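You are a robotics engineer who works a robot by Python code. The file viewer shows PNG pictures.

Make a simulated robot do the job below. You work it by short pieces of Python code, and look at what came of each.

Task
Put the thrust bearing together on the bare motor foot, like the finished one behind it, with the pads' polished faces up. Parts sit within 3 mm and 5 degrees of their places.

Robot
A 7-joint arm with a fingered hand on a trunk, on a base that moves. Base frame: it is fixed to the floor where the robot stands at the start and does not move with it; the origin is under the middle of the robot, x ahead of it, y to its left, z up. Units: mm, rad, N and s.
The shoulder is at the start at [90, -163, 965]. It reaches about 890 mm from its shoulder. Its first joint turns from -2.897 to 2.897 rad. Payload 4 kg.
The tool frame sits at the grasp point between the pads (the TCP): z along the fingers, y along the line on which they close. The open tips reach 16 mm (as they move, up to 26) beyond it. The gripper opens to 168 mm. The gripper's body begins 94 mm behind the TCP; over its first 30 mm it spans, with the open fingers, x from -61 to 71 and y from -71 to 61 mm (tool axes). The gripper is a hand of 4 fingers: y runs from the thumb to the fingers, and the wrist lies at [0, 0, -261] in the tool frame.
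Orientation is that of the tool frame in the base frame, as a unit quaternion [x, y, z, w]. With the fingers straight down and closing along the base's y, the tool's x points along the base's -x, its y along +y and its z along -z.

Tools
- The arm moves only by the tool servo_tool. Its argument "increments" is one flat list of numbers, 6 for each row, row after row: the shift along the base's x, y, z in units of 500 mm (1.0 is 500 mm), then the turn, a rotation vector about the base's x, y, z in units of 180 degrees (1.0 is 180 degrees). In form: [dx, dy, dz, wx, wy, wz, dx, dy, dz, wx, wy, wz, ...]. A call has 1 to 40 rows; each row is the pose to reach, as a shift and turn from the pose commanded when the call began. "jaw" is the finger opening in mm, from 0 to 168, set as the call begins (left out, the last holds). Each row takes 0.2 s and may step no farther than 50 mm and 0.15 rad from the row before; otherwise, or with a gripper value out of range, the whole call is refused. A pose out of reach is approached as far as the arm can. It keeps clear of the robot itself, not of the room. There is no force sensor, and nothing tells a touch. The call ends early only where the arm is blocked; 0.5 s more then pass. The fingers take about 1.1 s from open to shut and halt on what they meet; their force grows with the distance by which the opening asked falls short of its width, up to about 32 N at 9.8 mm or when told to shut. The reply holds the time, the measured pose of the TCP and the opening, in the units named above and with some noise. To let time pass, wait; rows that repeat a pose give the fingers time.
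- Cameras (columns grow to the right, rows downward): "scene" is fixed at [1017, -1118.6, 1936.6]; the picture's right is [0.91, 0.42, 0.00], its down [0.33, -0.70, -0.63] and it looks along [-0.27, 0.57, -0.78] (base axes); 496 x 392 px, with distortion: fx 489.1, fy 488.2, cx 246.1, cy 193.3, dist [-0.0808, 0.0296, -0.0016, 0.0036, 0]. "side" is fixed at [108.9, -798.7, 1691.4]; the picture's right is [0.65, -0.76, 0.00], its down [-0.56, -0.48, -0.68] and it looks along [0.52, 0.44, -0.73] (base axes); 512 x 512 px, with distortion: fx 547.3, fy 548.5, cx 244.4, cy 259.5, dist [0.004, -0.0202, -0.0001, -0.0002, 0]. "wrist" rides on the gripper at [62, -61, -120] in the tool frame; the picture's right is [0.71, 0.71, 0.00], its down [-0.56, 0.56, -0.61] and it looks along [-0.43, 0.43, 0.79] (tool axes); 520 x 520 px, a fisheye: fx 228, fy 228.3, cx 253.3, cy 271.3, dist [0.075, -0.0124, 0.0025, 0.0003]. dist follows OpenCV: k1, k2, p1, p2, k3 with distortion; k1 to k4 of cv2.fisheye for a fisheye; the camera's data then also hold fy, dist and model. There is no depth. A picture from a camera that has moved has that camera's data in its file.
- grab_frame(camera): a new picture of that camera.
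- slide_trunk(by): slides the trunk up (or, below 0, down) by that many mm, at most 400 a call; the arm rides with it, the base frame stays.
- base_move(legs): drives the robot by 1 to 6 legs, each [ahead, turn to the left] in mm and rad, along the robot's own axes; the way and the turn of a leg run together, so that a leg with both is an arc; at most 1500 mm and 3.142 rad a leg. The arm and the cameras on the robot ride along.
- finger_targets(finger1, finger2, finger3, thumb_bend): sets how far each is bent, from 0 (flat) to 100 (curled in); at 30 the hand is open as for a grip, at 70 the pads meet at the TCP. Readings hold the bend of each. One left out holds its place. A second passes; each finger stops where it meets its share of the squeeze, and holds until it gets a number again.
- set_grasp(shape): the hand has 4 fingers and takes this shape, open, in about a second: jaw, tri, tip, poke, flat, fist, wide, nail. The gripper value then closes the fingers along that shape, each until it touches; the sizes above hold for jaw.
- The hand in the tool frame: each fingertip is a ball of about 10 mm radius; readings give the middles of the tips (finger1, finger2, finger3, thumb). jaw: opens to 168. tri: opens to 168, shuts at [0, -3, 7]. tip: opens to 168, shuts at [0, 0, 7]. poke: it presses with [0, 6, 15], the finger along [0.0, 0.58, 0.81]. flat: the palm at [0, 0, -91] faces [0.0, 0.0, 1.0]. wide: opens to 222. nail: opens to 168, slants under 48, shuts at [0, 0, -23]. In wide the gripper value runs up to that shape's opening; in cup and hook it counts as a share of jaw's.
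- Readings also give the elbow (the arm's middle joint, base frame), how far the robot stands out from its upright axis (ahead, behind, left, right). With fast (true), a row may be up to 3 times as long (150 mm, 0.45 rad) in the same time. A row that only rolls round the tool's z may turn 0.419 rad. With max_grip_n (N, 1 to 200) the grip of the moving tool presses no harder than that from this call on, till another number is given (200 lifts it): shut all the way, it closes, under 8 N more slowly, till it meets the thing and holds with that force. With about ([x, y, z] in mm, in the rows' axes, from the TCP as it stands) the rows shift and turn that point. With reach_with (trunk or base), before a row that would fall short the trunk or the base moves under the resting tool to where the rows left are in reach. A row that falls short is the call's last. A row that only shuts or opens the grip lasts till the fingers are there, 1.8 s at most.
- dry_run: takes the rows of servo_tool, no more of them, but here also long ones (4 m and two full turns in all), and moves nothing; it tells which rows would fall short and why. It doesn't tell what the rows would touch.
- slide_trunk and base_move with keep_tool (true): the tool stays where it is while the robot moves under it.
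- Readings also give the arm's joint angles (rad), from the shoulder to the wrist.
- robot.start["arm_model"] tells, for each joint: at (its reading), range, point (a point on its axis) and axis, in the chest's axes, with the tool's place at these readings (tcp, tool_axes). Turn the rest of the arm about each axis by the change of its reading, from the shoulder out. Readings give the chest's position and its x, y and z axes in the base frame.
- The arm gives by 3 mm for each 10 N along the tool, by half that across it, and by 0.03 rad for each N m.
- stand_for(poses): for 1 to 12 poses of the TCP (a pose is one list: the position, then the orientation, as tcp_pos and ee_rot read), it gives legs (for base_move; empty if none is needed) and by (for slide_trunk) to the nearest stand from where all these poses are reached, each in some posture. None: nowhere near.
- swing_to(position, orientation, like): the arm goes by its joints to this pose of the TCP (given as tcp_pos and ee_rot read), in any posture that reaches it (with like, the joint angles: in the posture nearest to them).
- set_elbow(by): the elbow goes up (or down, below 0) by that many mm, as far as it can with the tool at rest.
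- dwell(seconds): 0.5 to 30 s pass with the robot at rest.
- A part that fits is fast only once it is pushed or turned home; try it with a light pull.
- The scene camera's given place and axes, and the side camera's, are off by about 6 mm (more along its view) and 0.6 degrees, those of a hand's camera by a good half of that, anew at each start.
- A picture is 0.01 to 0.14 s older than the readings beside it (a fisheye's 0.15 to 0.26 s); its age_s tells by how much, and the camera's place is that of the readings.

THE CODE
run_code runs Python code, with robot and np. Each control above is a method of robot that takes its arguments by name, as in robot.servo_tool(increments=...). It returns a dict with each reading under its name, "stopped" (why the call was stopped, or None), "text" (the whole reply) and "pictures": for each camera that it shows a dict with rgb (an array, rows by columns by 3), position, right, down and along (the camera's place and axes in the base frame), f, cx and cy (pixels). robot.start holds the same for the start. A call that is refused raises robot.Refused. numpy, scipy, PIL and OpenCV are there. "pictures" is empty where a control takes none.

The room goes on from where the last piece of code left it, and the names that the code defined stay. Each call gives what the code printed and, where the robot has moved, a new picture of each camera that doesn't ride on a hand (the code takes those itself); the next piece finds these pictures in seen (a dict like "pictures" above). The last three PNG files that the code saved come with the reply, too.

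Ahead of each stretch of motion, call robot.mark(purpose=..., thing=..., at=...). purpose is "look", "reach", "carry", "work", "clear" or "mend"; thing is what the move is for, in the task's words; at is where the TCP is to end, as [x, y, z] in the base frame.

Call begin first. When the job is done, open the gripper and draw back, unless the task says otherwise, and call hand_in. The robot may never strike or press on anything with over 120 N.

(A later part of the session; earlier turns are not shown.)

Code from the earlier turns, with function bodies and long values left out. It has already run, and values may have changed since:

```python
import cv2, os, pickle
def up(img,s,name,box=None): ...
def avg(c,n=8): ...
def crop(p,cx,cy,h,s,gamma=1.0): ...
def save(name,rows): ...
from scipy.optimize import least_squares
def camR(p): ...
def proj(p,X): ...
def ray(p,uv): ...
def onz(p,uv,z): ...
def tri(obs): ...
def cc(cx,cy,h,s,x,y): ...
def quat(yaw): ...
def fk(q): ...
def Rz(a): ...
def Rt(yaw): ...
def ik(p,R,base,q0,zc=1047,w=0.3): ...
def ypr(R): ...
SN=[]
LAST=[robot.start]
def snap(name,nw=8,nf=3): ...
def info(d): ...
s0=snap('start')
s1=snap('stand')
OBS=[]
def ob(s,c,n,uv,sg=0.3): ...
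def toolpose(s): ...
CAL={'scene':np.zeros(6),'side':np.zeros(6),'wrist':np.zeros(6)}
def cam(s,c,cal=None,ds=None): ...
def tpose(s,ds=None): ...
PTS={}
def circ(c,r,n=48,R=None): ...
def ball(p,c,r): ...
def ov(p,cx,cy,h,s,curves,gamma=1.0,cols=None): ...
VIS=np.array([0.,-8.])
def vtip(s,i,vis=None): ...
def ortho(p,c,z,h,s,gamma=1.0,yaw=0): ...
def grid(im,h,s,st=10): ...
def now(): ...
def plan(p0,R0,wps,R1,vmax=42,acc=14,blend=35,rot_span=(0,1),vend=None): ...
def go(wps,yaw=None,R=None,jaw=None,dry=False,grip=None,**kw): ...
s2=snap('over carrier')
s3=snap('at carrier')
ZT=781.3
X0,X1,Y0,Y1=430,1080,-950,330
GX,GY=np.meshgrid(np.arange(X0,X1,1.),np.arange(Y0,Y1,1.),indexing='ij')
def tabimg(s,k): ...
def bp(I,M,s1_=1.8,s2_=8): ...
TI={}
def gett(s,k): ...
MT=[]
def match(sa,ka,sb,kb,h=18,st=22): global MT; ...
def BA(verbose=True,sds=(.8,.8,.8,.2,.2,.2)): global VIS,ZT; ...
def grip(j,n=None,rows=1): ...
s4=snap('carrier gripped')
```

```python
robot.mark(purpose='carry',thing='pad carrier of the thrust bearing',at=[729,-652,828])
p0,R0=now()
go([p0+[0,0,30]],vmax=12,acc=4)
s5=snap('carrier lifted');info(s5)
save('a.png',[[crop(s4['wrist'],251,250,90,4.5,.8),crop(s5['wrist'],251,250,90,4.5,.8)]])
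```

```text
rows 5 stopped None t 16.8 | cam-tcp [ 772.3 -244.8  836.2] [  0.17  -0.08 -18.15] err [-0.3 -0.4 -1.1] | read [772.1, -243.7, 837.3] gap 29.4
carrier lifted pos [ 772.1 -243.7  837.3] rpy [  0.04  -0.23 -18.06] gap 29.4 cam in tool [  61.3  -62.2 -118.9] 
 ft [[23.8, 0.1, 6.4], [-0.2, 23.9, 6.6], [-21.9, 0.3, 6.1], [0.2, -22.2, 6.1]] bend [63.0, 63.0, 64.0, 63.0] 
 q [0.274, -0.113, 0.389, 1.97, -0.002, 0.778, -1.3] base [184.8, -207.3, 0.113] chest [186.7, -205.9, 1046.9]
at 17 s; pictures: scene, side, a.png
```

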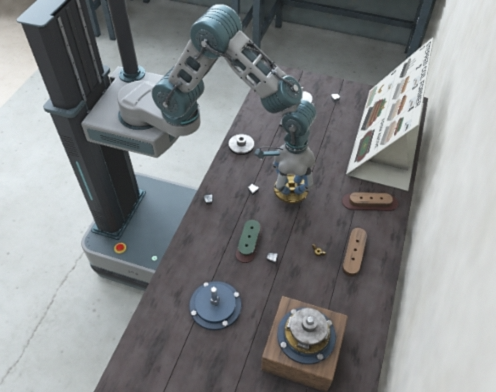

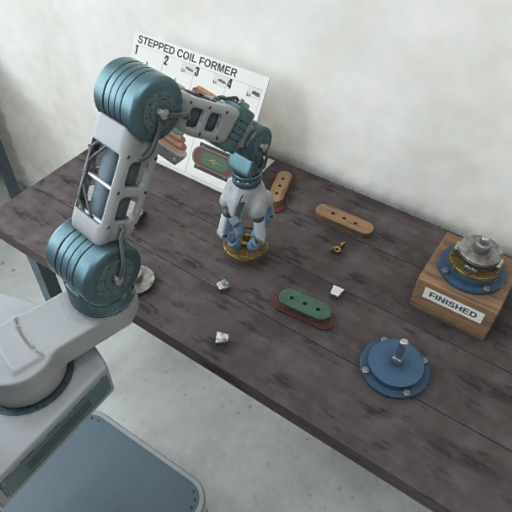

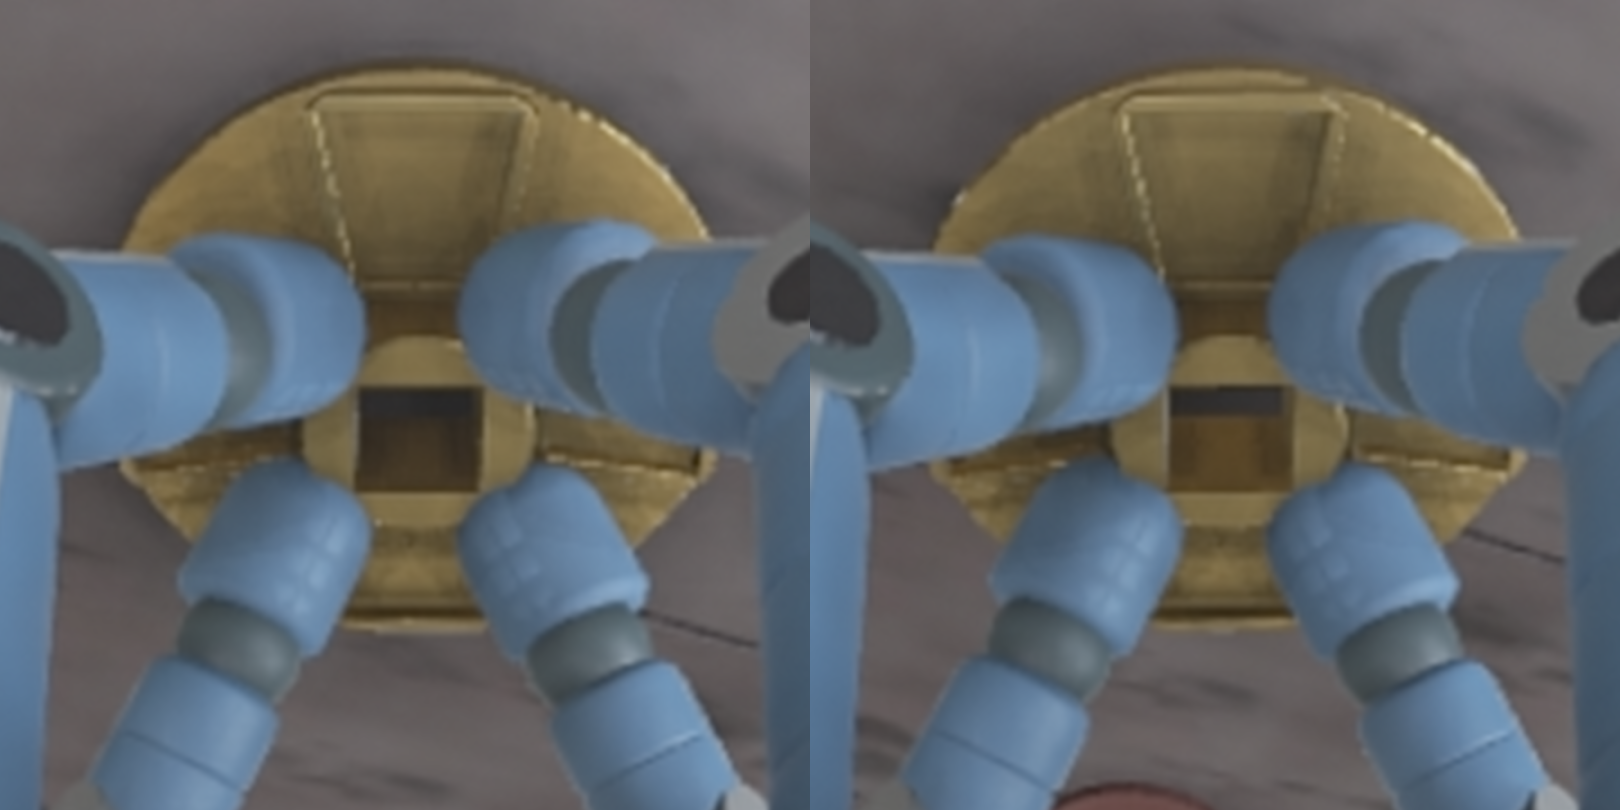

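```python
FT=np.mean([PTS['bolt'+k] for k in 'ABCD']+[PTS['shafttop']],0)[:2];print(FT)
p0,R0=now()
go([[p0[0]-4,p0[1]-40,915],[FT[0],FT[1],912]],yaw=-39.4,blend=70,vmax=38,acc=9,vend=7)
s6=snap('carrier over foot');info(s6)
up(s6['wrist']['rgb'],2,'w.png')
```

```text
[ 728.72656327 -652.79211528]
rows 16 stopped None t 20.4 | cam-tcp [ 726.7 -652.   912.6] [ 2.000e-02 -2.000e-01 -3.955e+01] err [-2.   0.8  0.6] | read [726.3, -651.0, 914.3] gap 29.5
carrier over foot pos [ 726.3 -651.   914.3] rpy [  0.12  -0.32 -39.62] gap 29.5 cam in tool [  60.7  -61.4 -118.6] 
 ft [[23.8, 0.1, 6.4], [-0.2, 23.9, 6.6], [-21.9, 0.3, 6.1], [0.2, -22.2, 6.1]] bend [63.0, 63.0, 64.0, 63.0] 
 q [0.798, 0.094, 0.752, 1.077, -0.005, 1.307, -1.655] base [184.8, -207.3, 0.113] chest [187.3, -207.3, 1046.7]
at 20 s; pictures: scene, side, w.png
```

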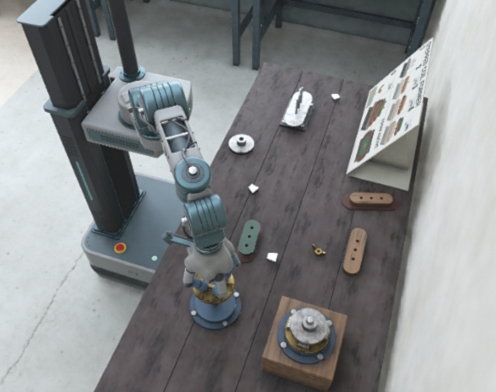

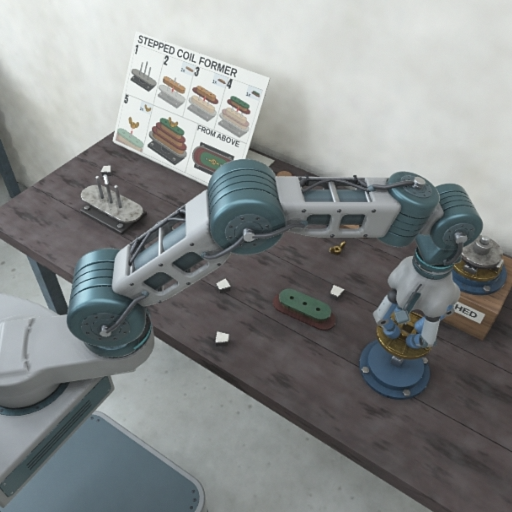

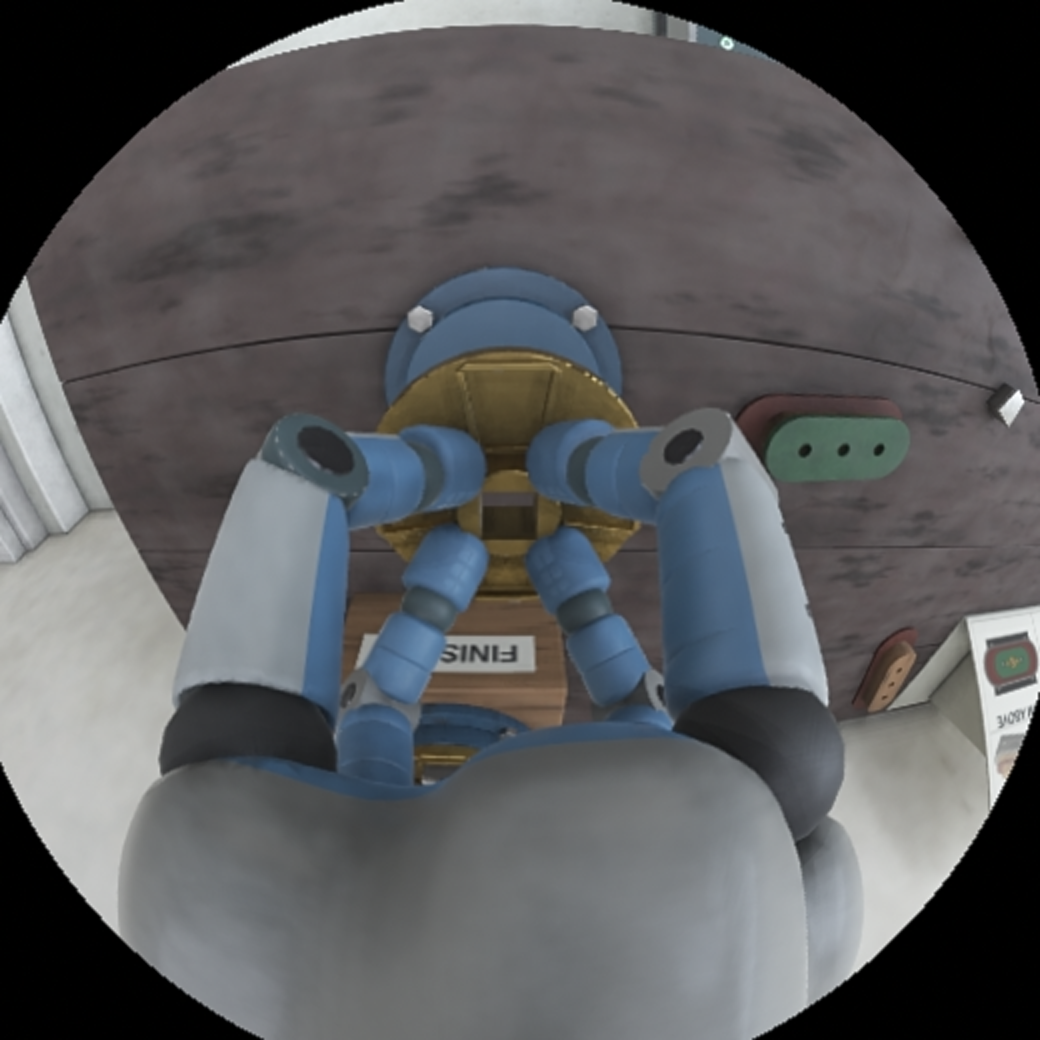

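```python
def blob(p,uv,r,bright=True,ch=None):
    img=p['f32'].mean(2) if ch is None else p['f32'][...,ch];uv=np.array(uv,float)
    for it in range(4):
        yy,xx=np.mgrid[int(uv[1]-r-2):int(uv[1]+r+3),int(uv[0]-r-2):int(uv[0]+r+3)];a=img[yy,xx]*(1 if bright else -1);d=np.hypot(xx-uv[0],yy-uv[1])
        bgv=np.percentile(a[(d>r-1)&(d<r+1)],70);fg=np.percentile(a[d<r*.5],40);wv=np.clip((a-bgv)/(fg-bgv)*1.4-.2,0,1)*(d<r)
        uv=np.array([(wv*xx).sum(),(wv*yy).sum()])/wv.sum()
    return uv
for n,uv,r,b in [('boltD',(210,159),9,True),('boltA',(292.5,158.5),9,True),('g1',(402.3,225),6,False),('g2',(421.7,225),6,False),('g3',(439,225),6,False)]:
    u=blob(s6['wrist'],uv,r,b,0 if b else 1);print(n,u.round(2),proj(cam(s6,'wrist'),PTS[n]).round(2));ob(s6,'wrist',n,u,.3)
for pr in [(s6,'wrist',s0,'side'),(s6,'wrist',s0,'scene'),(s6,'wrist',s1,'wrist'),(s4,'wrist',s3,'wrist'),(s5,'wrist',s3,'wrist'),(s5,'wrist',s2,'wrist')]: match(*pr)
BA()
save('a.png',[[crop(s6['wrist'],253,215,90,6,.8)]])
save('b.png',[[crop(s6['side'],400,350,50,7,.8),crop(s6['scene'],214,298,35,10,.8)]])
```

```text
boltD [209.51 158.87] [[209.83 160.45]]
boltA [292.39 158.25] [[292.86 159.78]]
g1 [402.08 224.87] [[402.1  226.04]]
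g2 [421.41 224.57] [[420.97 225.81]]
g3 [439.02 224.43] [[438.93 225.83]]
carrier over foot wrist - start side 138 median shift [1.69 0.41]
carrier over foot wrist - start scene 141 median shift [1.56 0.36]
carrier over foot wrist - stand wrist 84 median shift [1.76 0.43]
carrier gripped wrist - at carrier wrist 105 median shift [-1.32 -1.78]
carrier lifted wrist - at carrier wrist 100 median shift [-0.37 -0.85]
carrier lifted wrist - over carrier wrist 108 median shift [-0.14 -0.49]
rms 0.49 max 3.0 ZT 782.25
{'scene': array([ 6.17,  5.86, -4.1 , -0.84, -0.53, -0.54]), 'side': array([ 4.81,  3.25,  0.99, -0.16, -0.28, -0.02]), 'wrist': array([-1.88,  2.46,  0.19, -0.18, -0.01,  0.16])} wrist sd [0.47 0.56 2.42 0.08 0.08 0.11] VIS [ 1.3 -8.3]
   start ds [-0.27 -0.    0.32 -0.06  0.05 -0.  ] tool [ 320.6 -219.1 1084.2] [ 0.01  0.09 -0.02] read [ 318.5 -217.2 1084.4] [ 0.11 -0.    0.11]
   stand ds [ 0.88  1.31  0.43 -0.14  0.12 -0.01] tool [ 530.5 -387.5 1084.6] [-0.01  0.13  6.64] read [ 529.  -387.6 1085.6] [ 0.11 -0.01  6.65]
   over carrier ds [-0.01  0.07  2.06 -0.01 -0.15 -0.05] tool [ 772.6 -242.2  869.6] [ -0.21   0.1  -18.1 ] read [ 772.5 -241.2  868.7] [ -0.15   0.21 -18.19]
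   at carrier ds [-0.74 -0.63 -1.33  0.05  0.11 -0.05] tool [ 771.6 -244.7  806.3] [  0.13  -0.1  -18.09] read [ 771.6 -244.4  807.2] [  0.04  -0.23 -18.06]
   carrier gripped ds [-0.85 -1.33 -0.87  0.02  0.01  0.03] tool [ 771.7 -245.8  806.4] [  0.16  -0.16 -18.1 ] read [ 771.7 -244.8  806.7] [  0.13  -0.1  -18.19]
   carrier lifted ds [ 0.04 -0.48 -1.31 -0.07 -0.06  0.03] tool [ 772.3 -245.3  834.9] [  0.13  -0.16 -18.11] read [ 772.1 -243.7  837.3] [  0.04  -0.23 -18.06]
   carrier over foot ds [ 1.28  0.44  0.72  0.01 -0.06 -0.01] tool [ 728.  -651.5  913.3] [  0.06  -0.23 -39.56] read [ 726.3 -651.   914.3] [  0.12  -0.32 -39.62]
boltA [ 682.8 -615.1  795.4]
boltB [ 766.2 -606.7  795.4]
boltC [ 774.8 -691.1  795.4]
boltD [ 690.9 -698.2  795.4]
carhole [ 771.4 -244.2  804.5]
fintop [ 969.5 -668.5  961.2]
g1 [ 732.3 -469.7  809. ]
g2 [ 727.  -440.5  809. ]
g3 [ 721.6 -410.8  809.2]
pad1 [ 560.2 -362.1  797.4]
pad2 [ 662.9 -271.9  797.4]
pad3 [ 806.7 -467.   797.4]
pad4 [757.7 225.4 797.4]
runhole [ 552.2 -116.9  814.5]
shafttop [ 728.7 -652.4  872.8]
w1 [ 967.9 -178.3  803.5]
w2 [ 994.9 -167.   803.9]
w3 [1022.5 -155.6  803.9]
at 20 s; pictures: a.png, b.png
```

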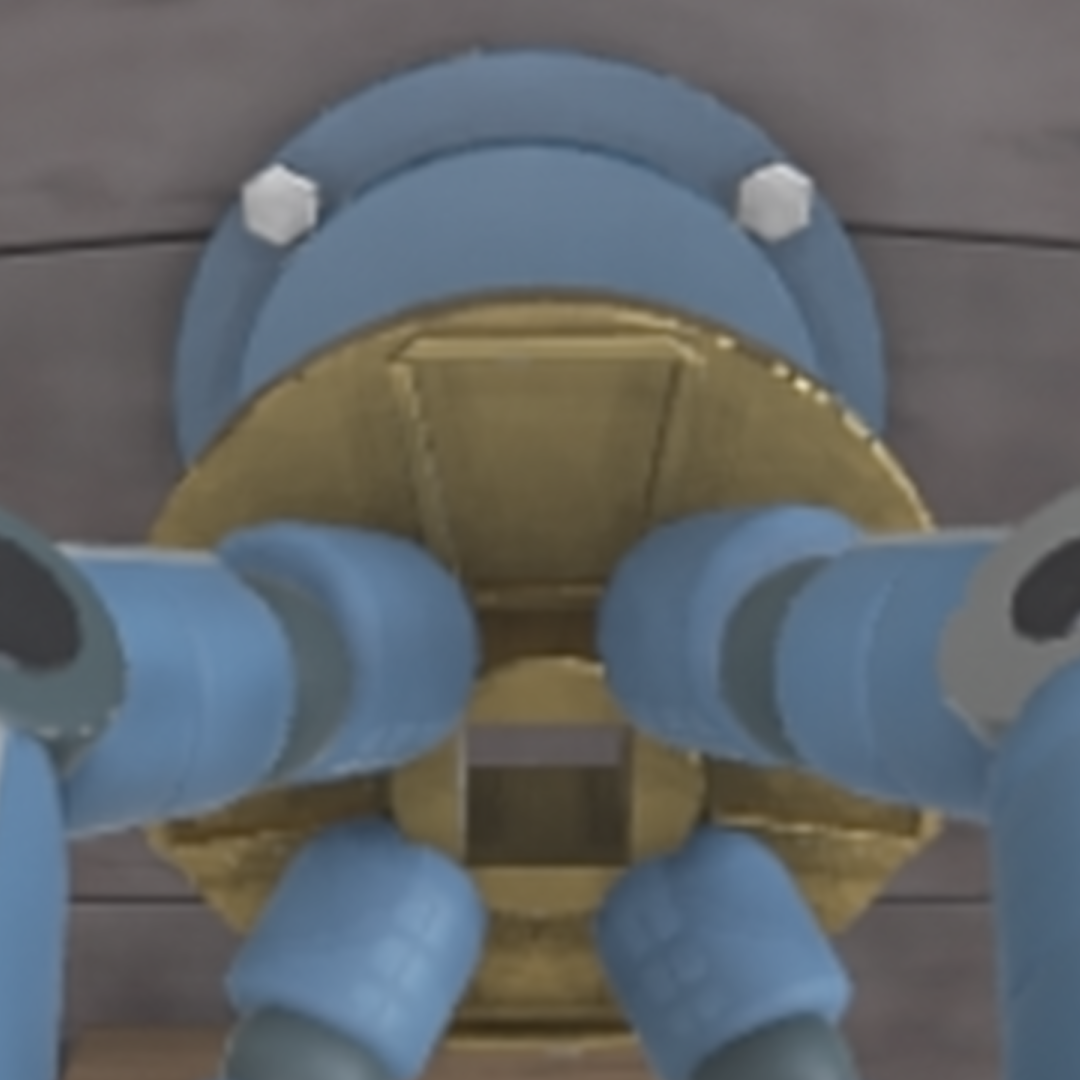

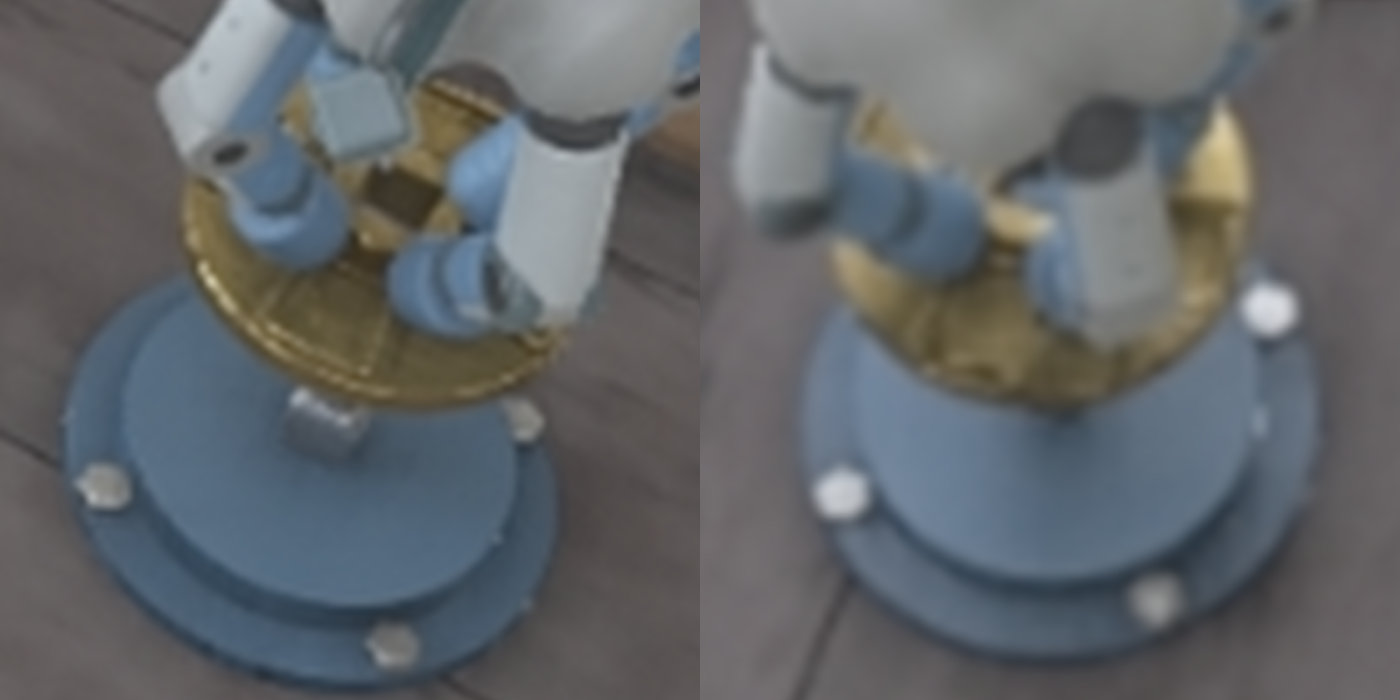

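```python
p=cam(s6,'wrist');t,R=tpose(s6)
hc=[cc(253,215,90,6,*u) for u in [(465,726),(634,726),(630,866),(467,866)]]
H=onz(p,hc,t[2]-1.9);d=np.roll(H,-1,0)-H;print(H.mean(0),np.linalg.norm(d,axis=1),np.degrees(np.arctan2(d[:,1],d[:,0]))%90)
HT=R.T@(H.mean(0)-t);print('hole in tool',HT)
t4,R4=tpose(s4);H4=onz(cam(s4,'wrist'),hc,804.5).mean(0);print(H4,R4.T@(H4-t4))
B=np.array([PTS['bolt'+k] for k in 'BADC']);FT=(B.mean(0)[:2]+PTS['shafttop'][:2])/2;B=B-B.mean(0)
FY=np.mean(np.degrees(np.arctan2(B[:,1],B[:,0]))-[45,135,-135,-45]);print('foot',FT,FY)
Sx=onz(p,[cc(253,215,90,6,20,900),cc(253,215,90,6,1060,898)],ZT);print('seam',np.degrees(np.arctan2(*(Sx[1]-Sx[0])[[1,0]]))-90)
# edge fit of a level circle in several views
def edgefit(p,X,Xo,rng=2.5,sign=0,ch=None):
    uv=proj(p,X);n=proj(p,Xo)-uv;tg=np.gradient(uv,axis=0);nn=np.c_[tg[:,1],-tg[:,0]];nn/=np.linalg.norm(nn,axis=1)[:,None];nn*=np.sign((nn*n).sum(1))[:,None]
    ts=np.arange(-rng,rng+.01,.1);Pp=(uv[:,None]+nn[:,None]*ts[None,:,None]).astype(np.float32)
    img=p['f32'].mean(2) if ch is None else ch(p['f32'])
    v=cv2.remap(cv2.GaussianBlur(img.astype(np.float32),(0,0),.6),Pp[...,0],Pp[...,1],cv2.INTER_CUBIC);g=cv2.GaussianBlur(np.gradient(v,axis=1),(7,1),2)
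    g=np.abs(g) if sign==0 else g*sign;k=g.argmax(1);ok=(k>2)&(k<len(ts)-3)
    return uv+nn*ts[k][:,None],nn,g.max(1)*10*ok
def fitcircle(vs,c,r,sign,free=(0,1,2,3),ch=None,rng=2.5,thr=3):
    x=np.r_[c,r].astype(float);free=list(free)
    for it in range(3):
        D=[]
        for p,a0,a1 in vs:
            a=np.radians(np.linspace(a0,a1,int(abs(a1-a0)/3)+2));U=np.c_[np.cos(a),np.sin(a),0*a]
            e,nn,g=edgefit(p,x[:3]+U*x[3],x[:3]+U*(x[3]+1),rng,sign,ch);k=g>thr;D.append((p,U[k],e[k],nn[k]))
        def f(y):
            z=x.copy();z[free]=y;return np.concatenate([((proj(p,z[:3]+U*z[3])-e)*nn).sum(1) for p,U,e,nn in D if len(U)])
        so=least_squares(f,x[free],loss='cauchy',f_scale=.25);x[free]=so.x
    print('circle',x.round(2),'n',[len(d[1]) for d in D],'med res',np.median(np.abs(so.fun)).round(2));return x
top=fitcircle([(cam(s0,'side'),130,300),(cam(s0,'scene'),-140,20),(cam(s1,'wrist'),40,220),(cam(s6,'wrist'),115,255)],[*FT,807],52,-1)
fl=fitcircle([(cam(s6,'wrist'),95,275)],[*FT,789],66,0,free=(0,1,3),ch=lambda a:a[...,2]-a[...,0])
save('a.png',[[ov(p,253,215,90,6,[circ(top[:3],top[3]),circ(fl[:3],fl[3])],.8)]])
```

```text
[ 728.40593706 -649.68055574  911.44589017] [17.64069787 18.48038578 18.32498243 18.47700876] [5.26950558 6.14109888 5.25187797 4.01921437]
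hole in tool [0.85816624 1.71148053 1.89839352]
[ 771.41005499 -243.90150822  804.5       ] [0.87024145 1.70115403 1.87530259]
foot [ 728.67892324 -652.55902872] 5.498433284826493
seam 5.393837455266336
circle [ 728.77 -652.58  803.55   51.51] n [58, 55, 61, 48] med res 0.13
circle [ 728.95 -652.74  789.     66.29] n [60] med res 0.23
at 20 s; pictures: a.png
```

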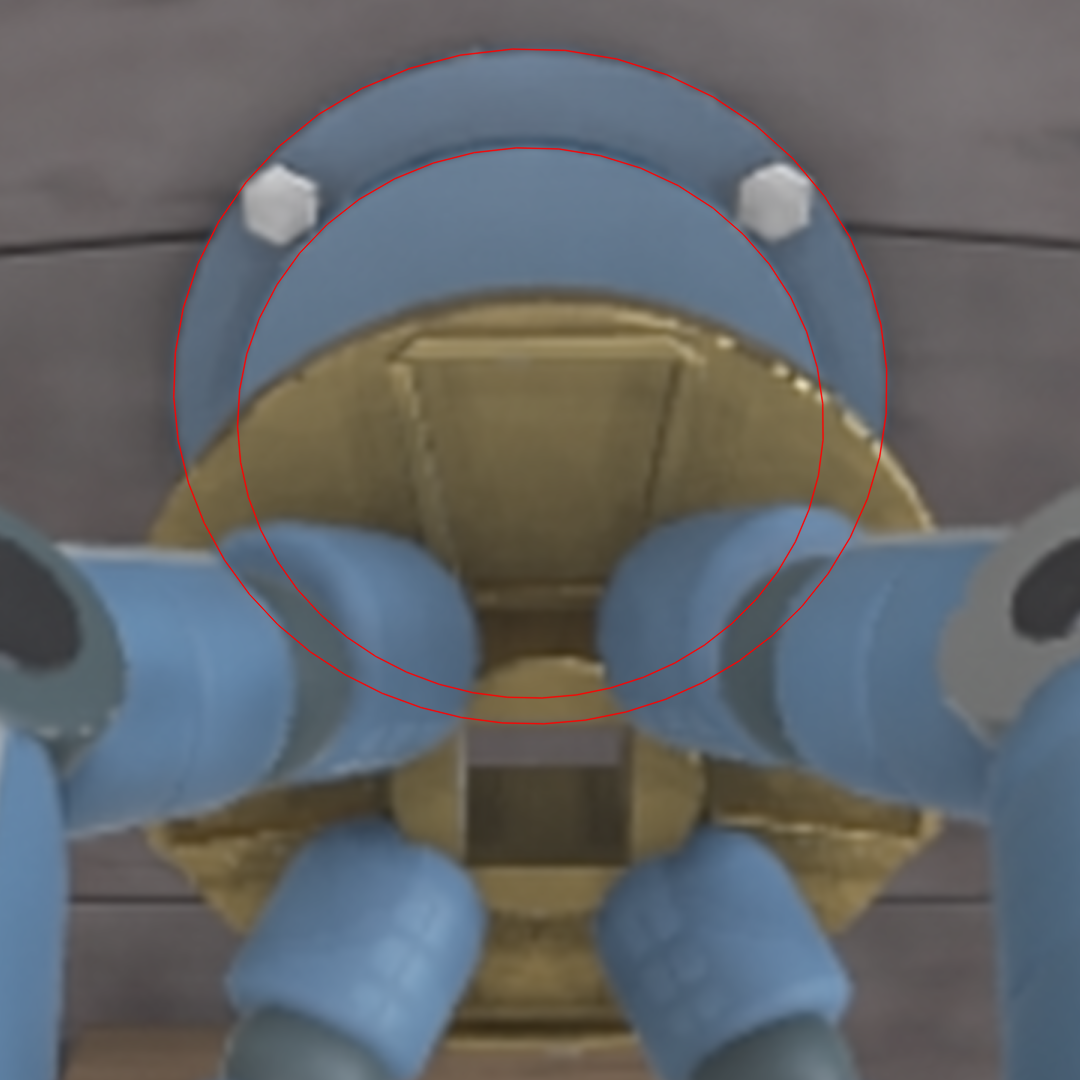

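```python
def rel(wps,dR=None,jaw=None,grip=None,**kw):
    R1=np.eye(3) if dR is None else dR
    rows=plan(np.zeros(3),np.eye(3),wps,R1,**kw);inc=[float(v) for v in rows.ravel()]
    d=robot.dry_run(increments=inc)
    if 'every row is in reach' not in d['text']:
        print('DRY',len(rows),d['text']);return None
    a={}
    if jaw is not None: a['jaw']=jaw
    if grip is not None: a['max_grip_n']=grip
    r=robot.servo_tool(increments=inc,**a);LAST[0]=r
    print('rows',len(rows),'stopped',r['stopped'],'t',r['time_s'],'| read',r['tcp_pos'],'gap',r['finger_gap']);return r
def locate(s,refs,sds=(1.5,1.5,1.5,.2,.2,.2)):
    # pose of this wrist view from the table grain, the other views held fixed
    for it in range(2):
        TI.pop((id(s),'wrist'),None)
        import io,contextlib
        with contextlib.redirect_stdout(io.StringIO()):
            for rs,rk in refs: match(s,'wrist',rs,rk)
        ms=[m for m in MT if m[0] is s and m[1]=='wrist'];tg=[onz(cam(m[2],m[3]),m[5],ZT)[:,:2] for m in ms]
        oo=[o for o in OBS if o[0] is s and o[1]=='wrist' and isinstance(o[2],str) and o[2] in PTS]
        def f(ds):
            p=cam(s,'wrist',None,ds);res=[np.einsum('nij,nj->ni',m[6],onz(p,m[4],ZT)[:,:2]-g).ravel()/1.5 for m,g in zip(ms,tg)]
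            res+=[(proj(p,PTS[o[2]])[0]-o[3])/o[4] for o in oo]
            return np.concatenate(res+[ds/sds])
        so=least_squares(f,s.get('ds',np.zeros(6)),loss='soft_l1',f_scale=1.5);s['ds']=so.x
    TI.pop((id(s),'wrist'),None);t,R=tpose(s)
    print('locate',s['name'],'n',[len(m[4]) for m in ms],'ds',so.x.round(2),'sd',np.sqrt(np.diag(np.linalg.inv(so.jac.T@so.jac))).round(2),'\n   tool',t.round(2),ypr(R).round(2),'read',s['pos'])
    return t,R
FT=np.array([728.75,-652.6]);ZF=804.0
d=np.r_[FT-H.mean(0)[:2],0]
rel([d+[0,0,-6],d+[0,0,858-t[2]]],vmax=12,acc=4,blend=3)
s7=snap('carrier on shaft');info(s7)
t,R=locate(s7,[(s6,'wrist'),(s0,'side'),(s0,'scene')])
print('hole',t+R@HT)
save('a.png',[[crop(s6['wrist'],253,215,90,4.5,.8),crop(s7['wrist'],253,215,90,4.5,.8)]])
```

```text
rows 7 stopped None t 23.2 | read [726.8, -653.4, 859.0] gap 29.7
carrier on shaft pos [ 726.8 -653.4  859. ] rpy [ 1.000e-02 -3.600e-01 -3.962e+01] gap 29.7 cam in tool [  58.9  -61.8 -119.6] 
 ft [[23.8, 0.1, 6.4], [-0.2, 23.9, 6.6], [-21.9, 0.3, 6.1], [0.2, -22.2, 6.1]] bend [63.0, 63.0, 64.0, 63.0] 
 q [0.794, 0.099, 0.822, 1.152, -0.003, 1.162, -1.66] base [184.8, -207.3, 0.113] chest [187.2, -207.4, 1046.7]
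locate carrier on shaft n [171, 100, 101] ds [ 0.68  1.78 -0.44 -0.05 -0.04 -0.05] sd [0.04 0.05 0.04 0.01 0.02 0.01] 
   tool [ 729.15 -653.83  858.06] [  0.04  -0.28 -39.57] read [ 726.8 -653.4  859. ]
hole [ 729.5874216  -651.97214431  856.15423945]
at 23 s; pictures: scene, side, a.png
```

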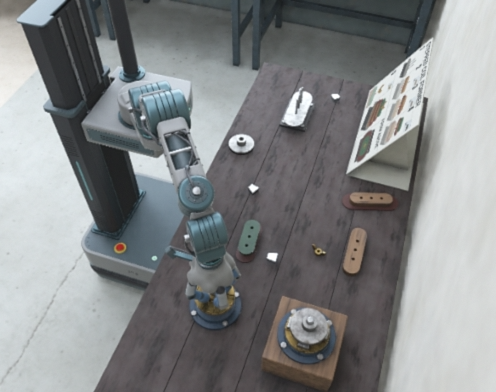

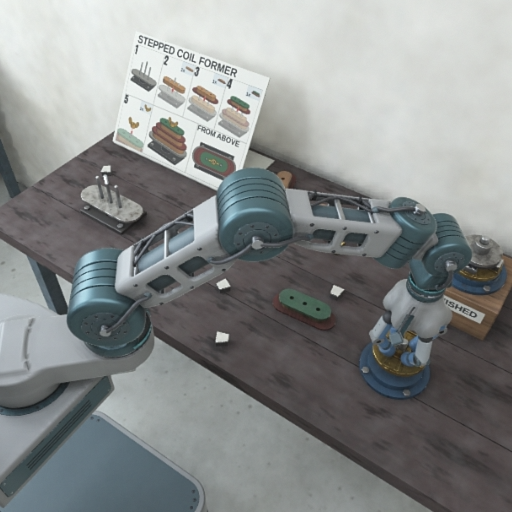

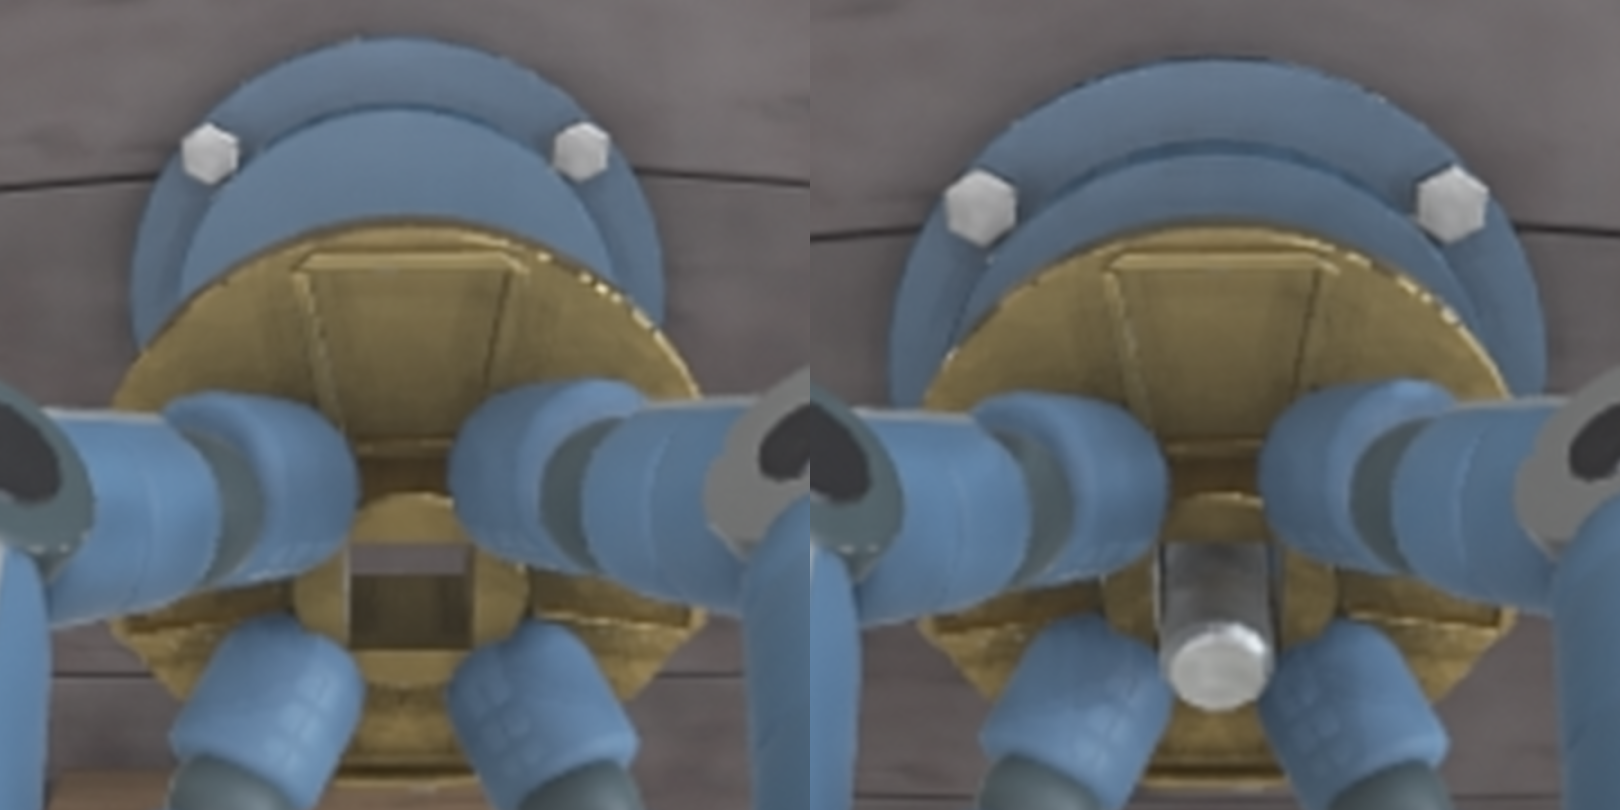

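```python
d=np.r_[FT-(t+R@HT)[:2],0]
rel([d+[0,0,-5],d+[0,0,828.0-t[2]]],vmax=6,acc=3,blend=3)
s8=snap('carrier seated');info(s8)
t,R=locate(s8,[(s6,'wrist'),(s7,'wrist'),(s0,'side')])
print('hole',t+R@HT)
save('a.png',[[crop(s7['wrist'],253,225,100,4,.8),crop(s8['wrist'],253,225,100,4,.8)]])
save('b.png',[[crop(s8['side'],400,355,50,7,.8),crop(s8['scene'],214,302,35,10,.8)]])
```

```text
rows 7 stopped None t 25.1 | read [727.5, -653.3, 829.0] gap 28.7
carrier seated pos [ 727.5 -653.3  829. ] rpy [  0.15  -0.07 -39.41] gap 28.7 cam in tool [  59.5  -62.7 -120.6] 
 ft [[23.8, 0.1, 6.4], [-0.2, 23.9, 6.6], [-21.9, 0.3, 6.1], [0.2, -22.2, 6.1]] bend [63.0, 63.0, 64.0, 63.0] 
 q [0.794, 0.101, 0.873, 1.169, -0.003, 1.096, -1.662] base [184.8, -207.3, 0.113] chest [187.0, -207.2, 1046.7]
locate carrier seated n [126, 137, 77] ds [ 0.6   1.83 -1.13 -0.02 -0.05 -0.08] sd [0.03 0.05 0.03 0.01 0.02 0.01] 
   tool [ 728.9  -654.69  828.45] [  0.05  -0.18 -39.54] read [ 727.5 -653.3  829. ]
hole [ 729.33642698 -652.82949665  826.55321013]
at 25 s; pictures: scene, side, a.png, b.png
```

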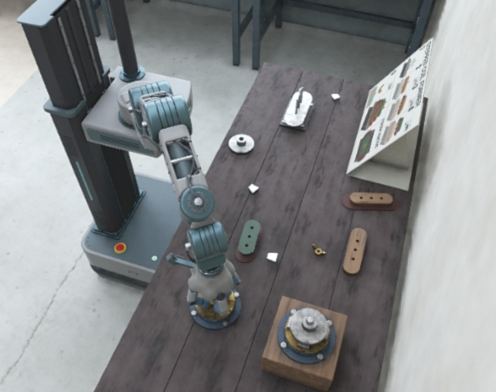

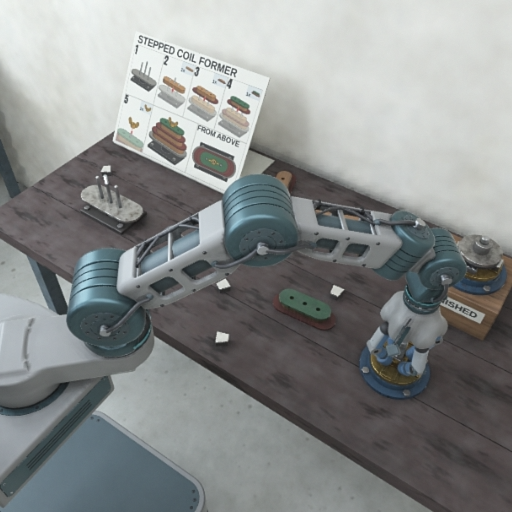

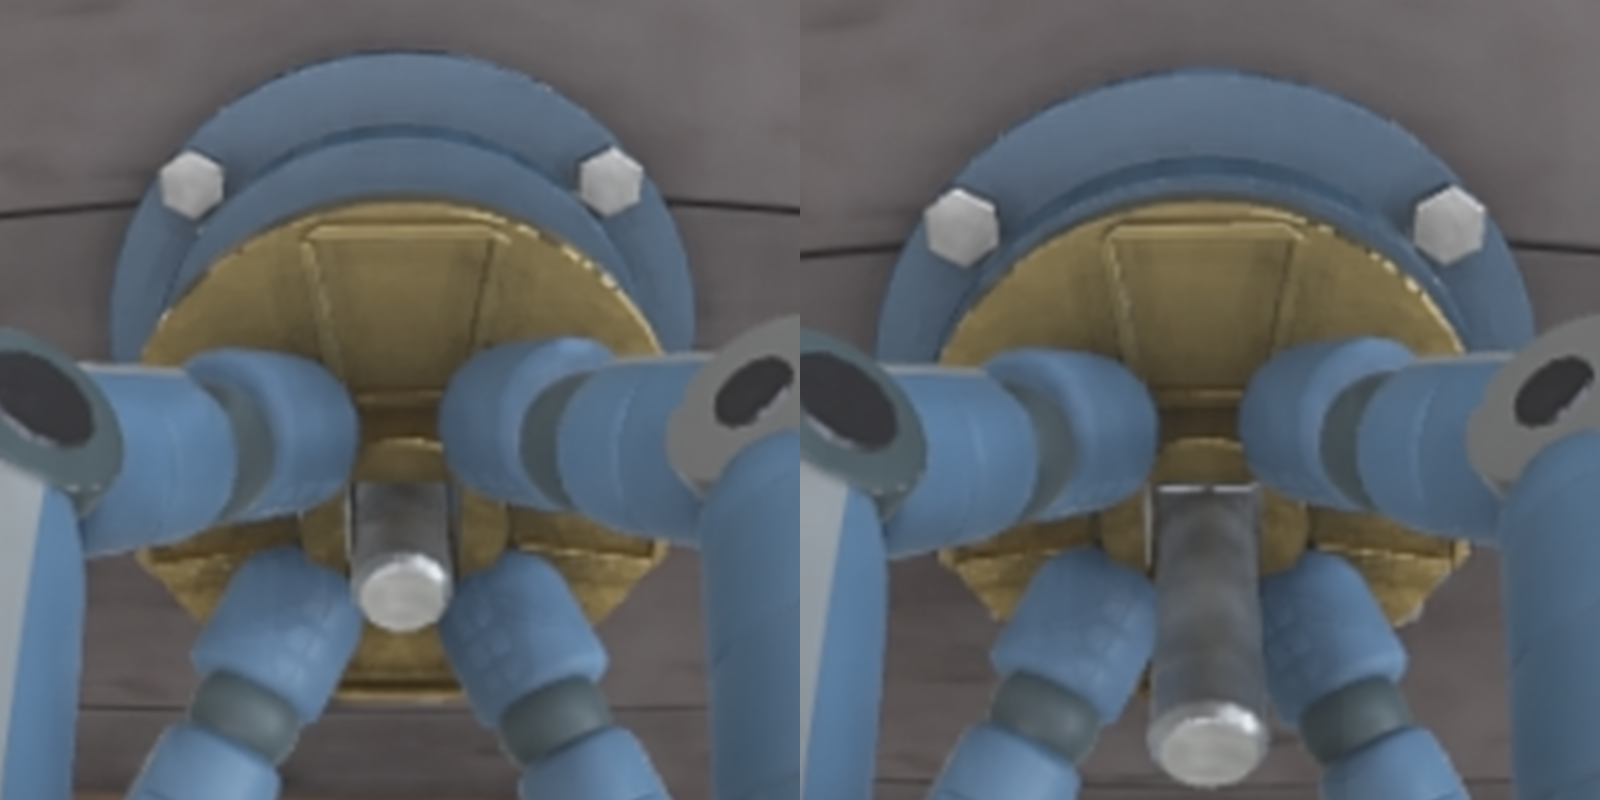

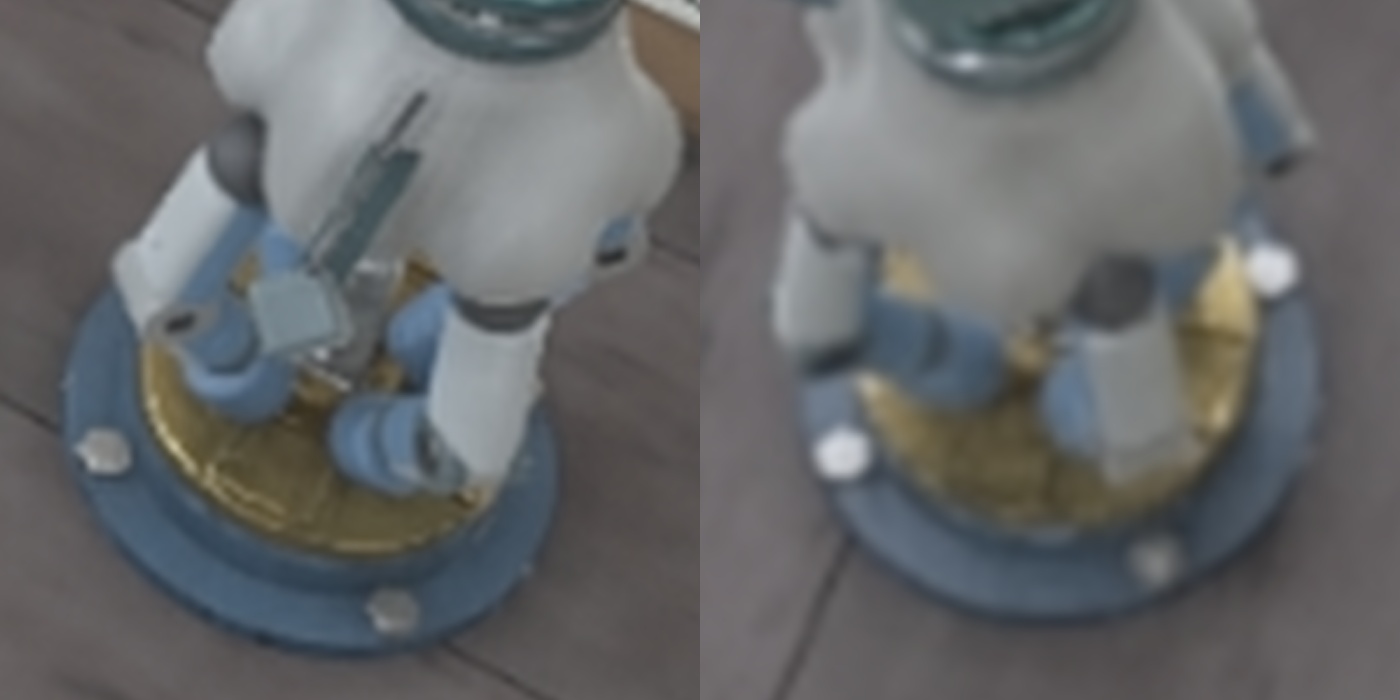

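```python
robot.mark(purpose='clear',thing='pad carrier of the thrust bearing',at=[729,-654,905])
grip(56,200)
rel([[0,0,78]],vmax=26,acc=10)
robot.mark(purpose='reach',thing='first pad of the thrust bearing',at=[807,-467,850])
r=robot.set_grasp(shape='tip');LAST[0]=r
s9=snap('over seated carrier');info(s9)
t,R=locate(s9,[(s6,'wrist'),(s7,'wrist'),(s0,'side')])
up(s9['wrist']['rgb'],2,'w.png')
PZ=797.4
save('a.png',[[grid(ortho(cam(s,k),PTS[n],PZ,25,7,.8),25,7,5) for n in ('pad1','pad2','pad3','pad4')] for s,k in ((s0,'side'),(s0,'scene'),(s2,'wrist'))])
```

```text
grip None 26.3 [727.6, -653.4, 828.8] gap 57.3 [[38.3, -0.3, 6.2], [0.3, 38.7, 7.0], [-37.1, 0.8, 6.0], [-0.3, -38.5, 5.4]] [57.0, 56.0, 57.0, 56.0]
rows 6 stopped None t 28.0 | read [728.4, -654.7, 905.2] gap 57.2
over seated carrier pos [ 728.4 -654.8  905.1] rpy [-3.000e-02 -2.500e-01 -3.952e+01] gap 166.5 cam in tool [  59.4  -63.  -119.5] 
 ft [[119.1, -0.4, -8.2], [0.5, 90.5, 6.9], [-118.6, 0.1, -8.6], [0.5, -91.9, 7.4]] bend [9.0, 31.0, 10.0, 30.0] 
 q [0.801, 0.093, 0.777, 1.066, -0.005, 1.293, -1.656] base [184.8, -207.3, 0.113] chest [186.9, -207.1, 1046.7]
locate over seated carrier n [156, 102, 128] ds [-0.08  3.24  0.03 -0.03 -0.07 -0.08] sd [0.06 0.05 0.04 0.01 0.02 0.01] 
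   tool [ 729.09 -654.58  904.73] [  0.04  -0.32 -39.55] read [ 728.4 -654.8  905.1]
at 29 s; pictures: scene, side, w.png, a.png
```

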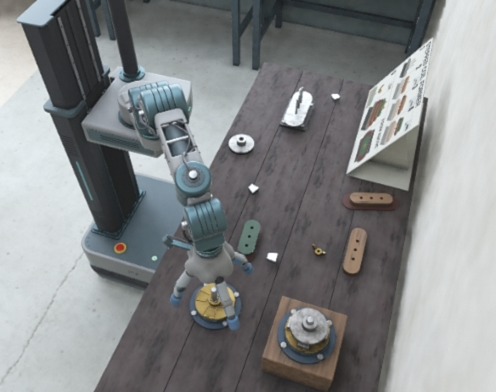

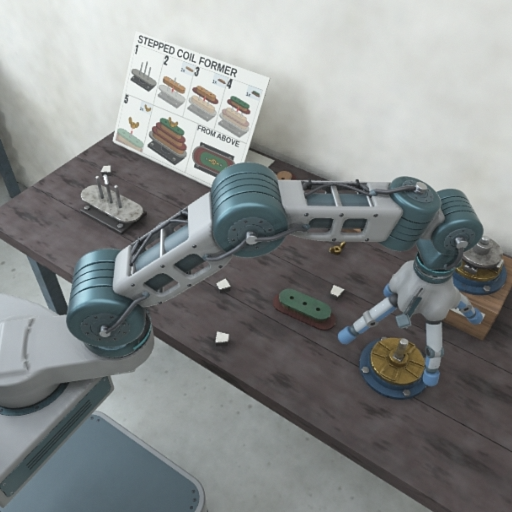

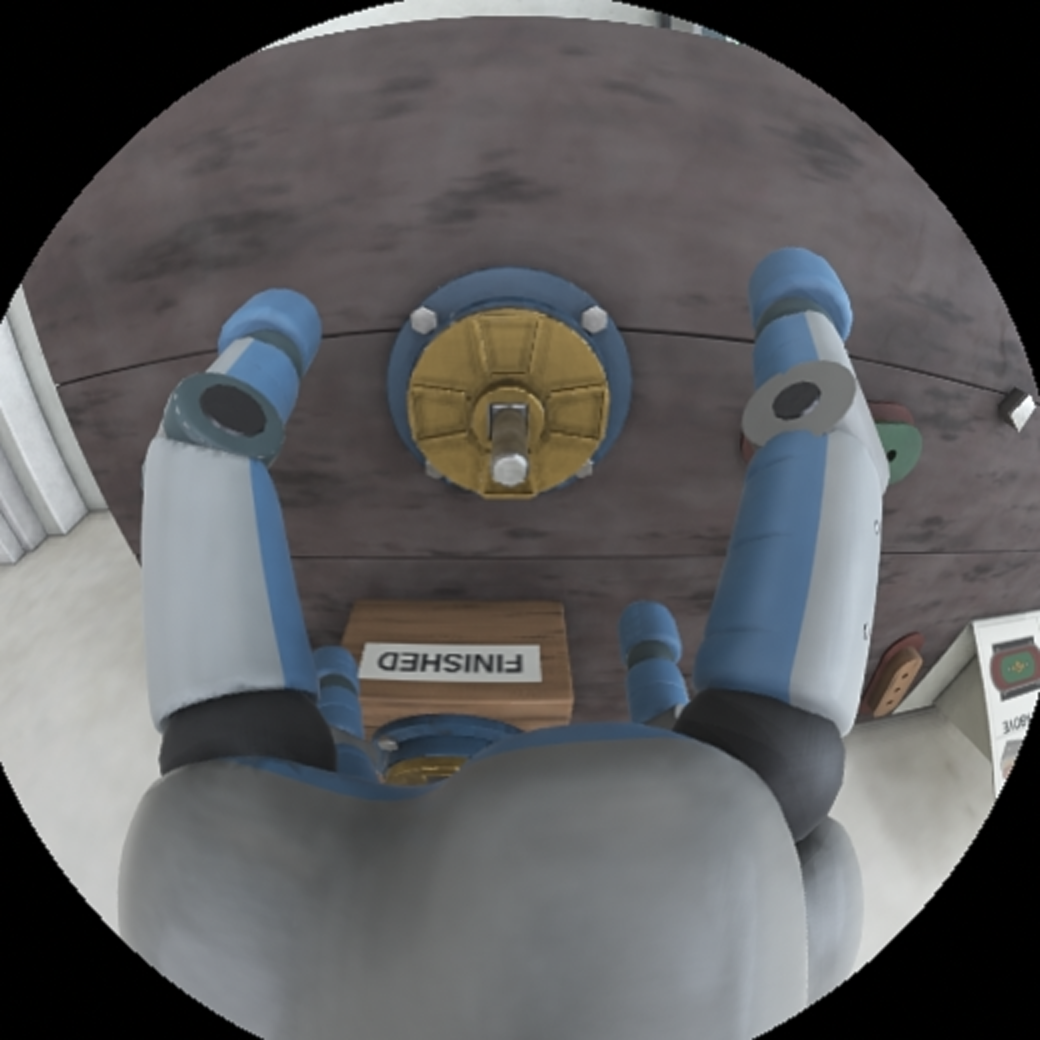

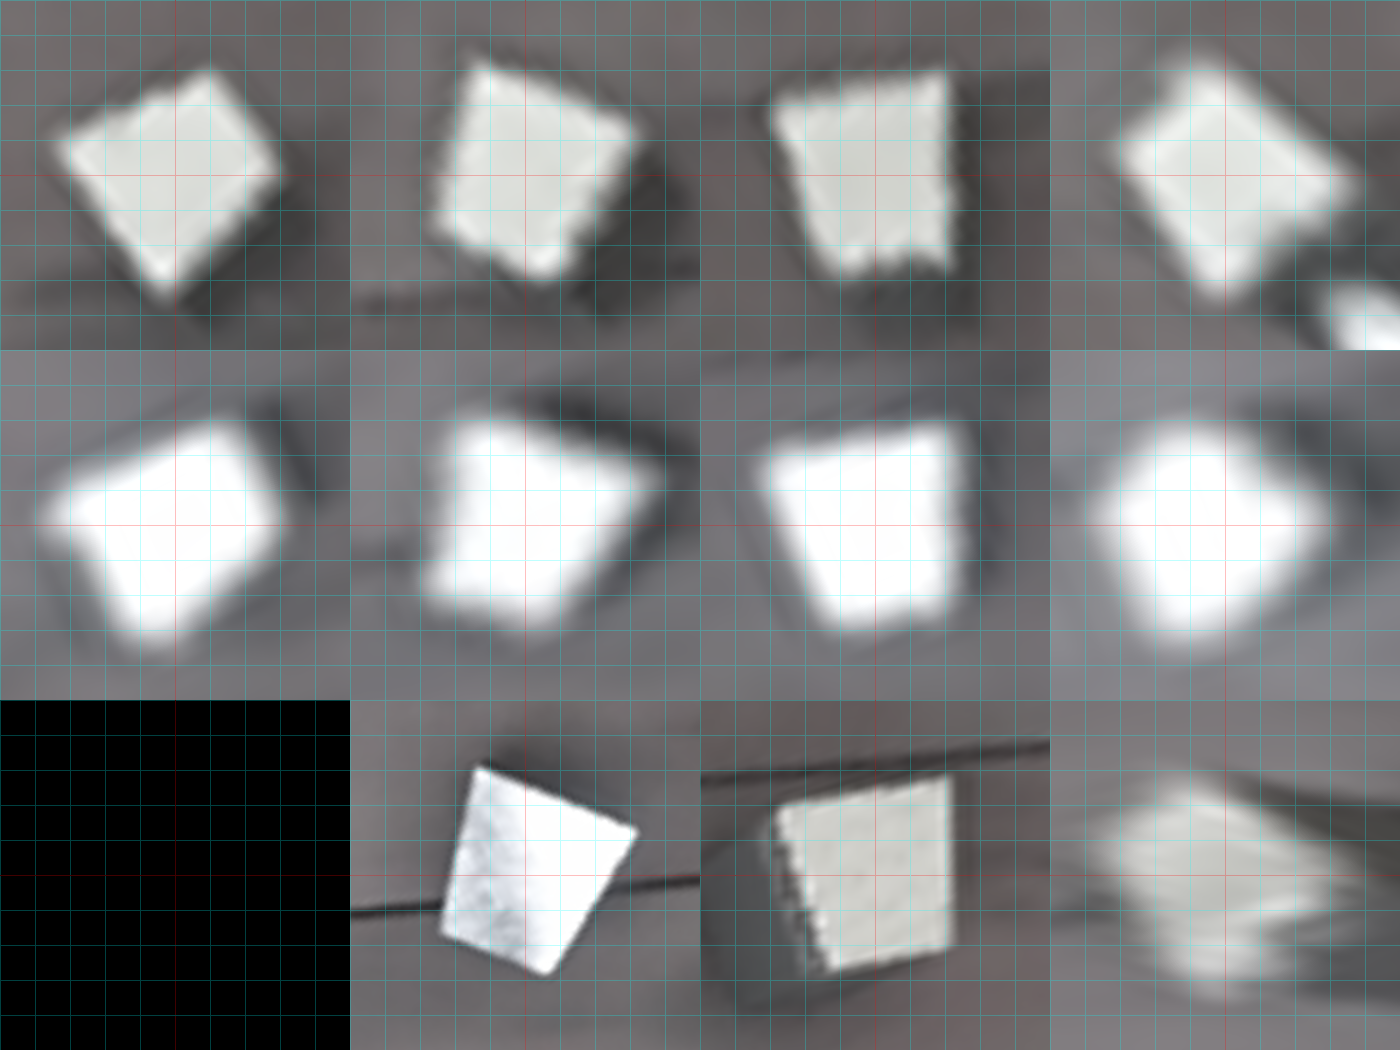

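```python
p=cam(s9,'wrist')
print('block front bottom',onz(p,[(178,300.5),(230,300),(282,301)],ZT).round(1))
print('block corners scene',[tri([(cam(s0,'scene'),np.array(a)),(cam(s0,'side'),np.array(b))])[0].round(0) for a,b in [((282.5,296),(419,277)),((262.3,357.5),(497,310.5))]])
# whole table from the scene camera, rectified
save('b.png',[[grid(ortho(cam(s0,'side'),[750,-250],797,520,1.2,.8),520,1.2,100)]])
save('a.png',[[grid(ortho(p,FT,z,56,7,.8,5.5),56,7,5) for z in (815.5,826.3)]])
```

```text
block front bottom [[ 904.3 -755.8  782.2]
 [ 893.9 -674.   782.2]
 [ 888.8 -595.2  782.2]]
block corners scene [array([ 886., -600.,  871.]), array([ 903., -755.,  874.])]
at 29 s; pictures: b.png, a.png
```

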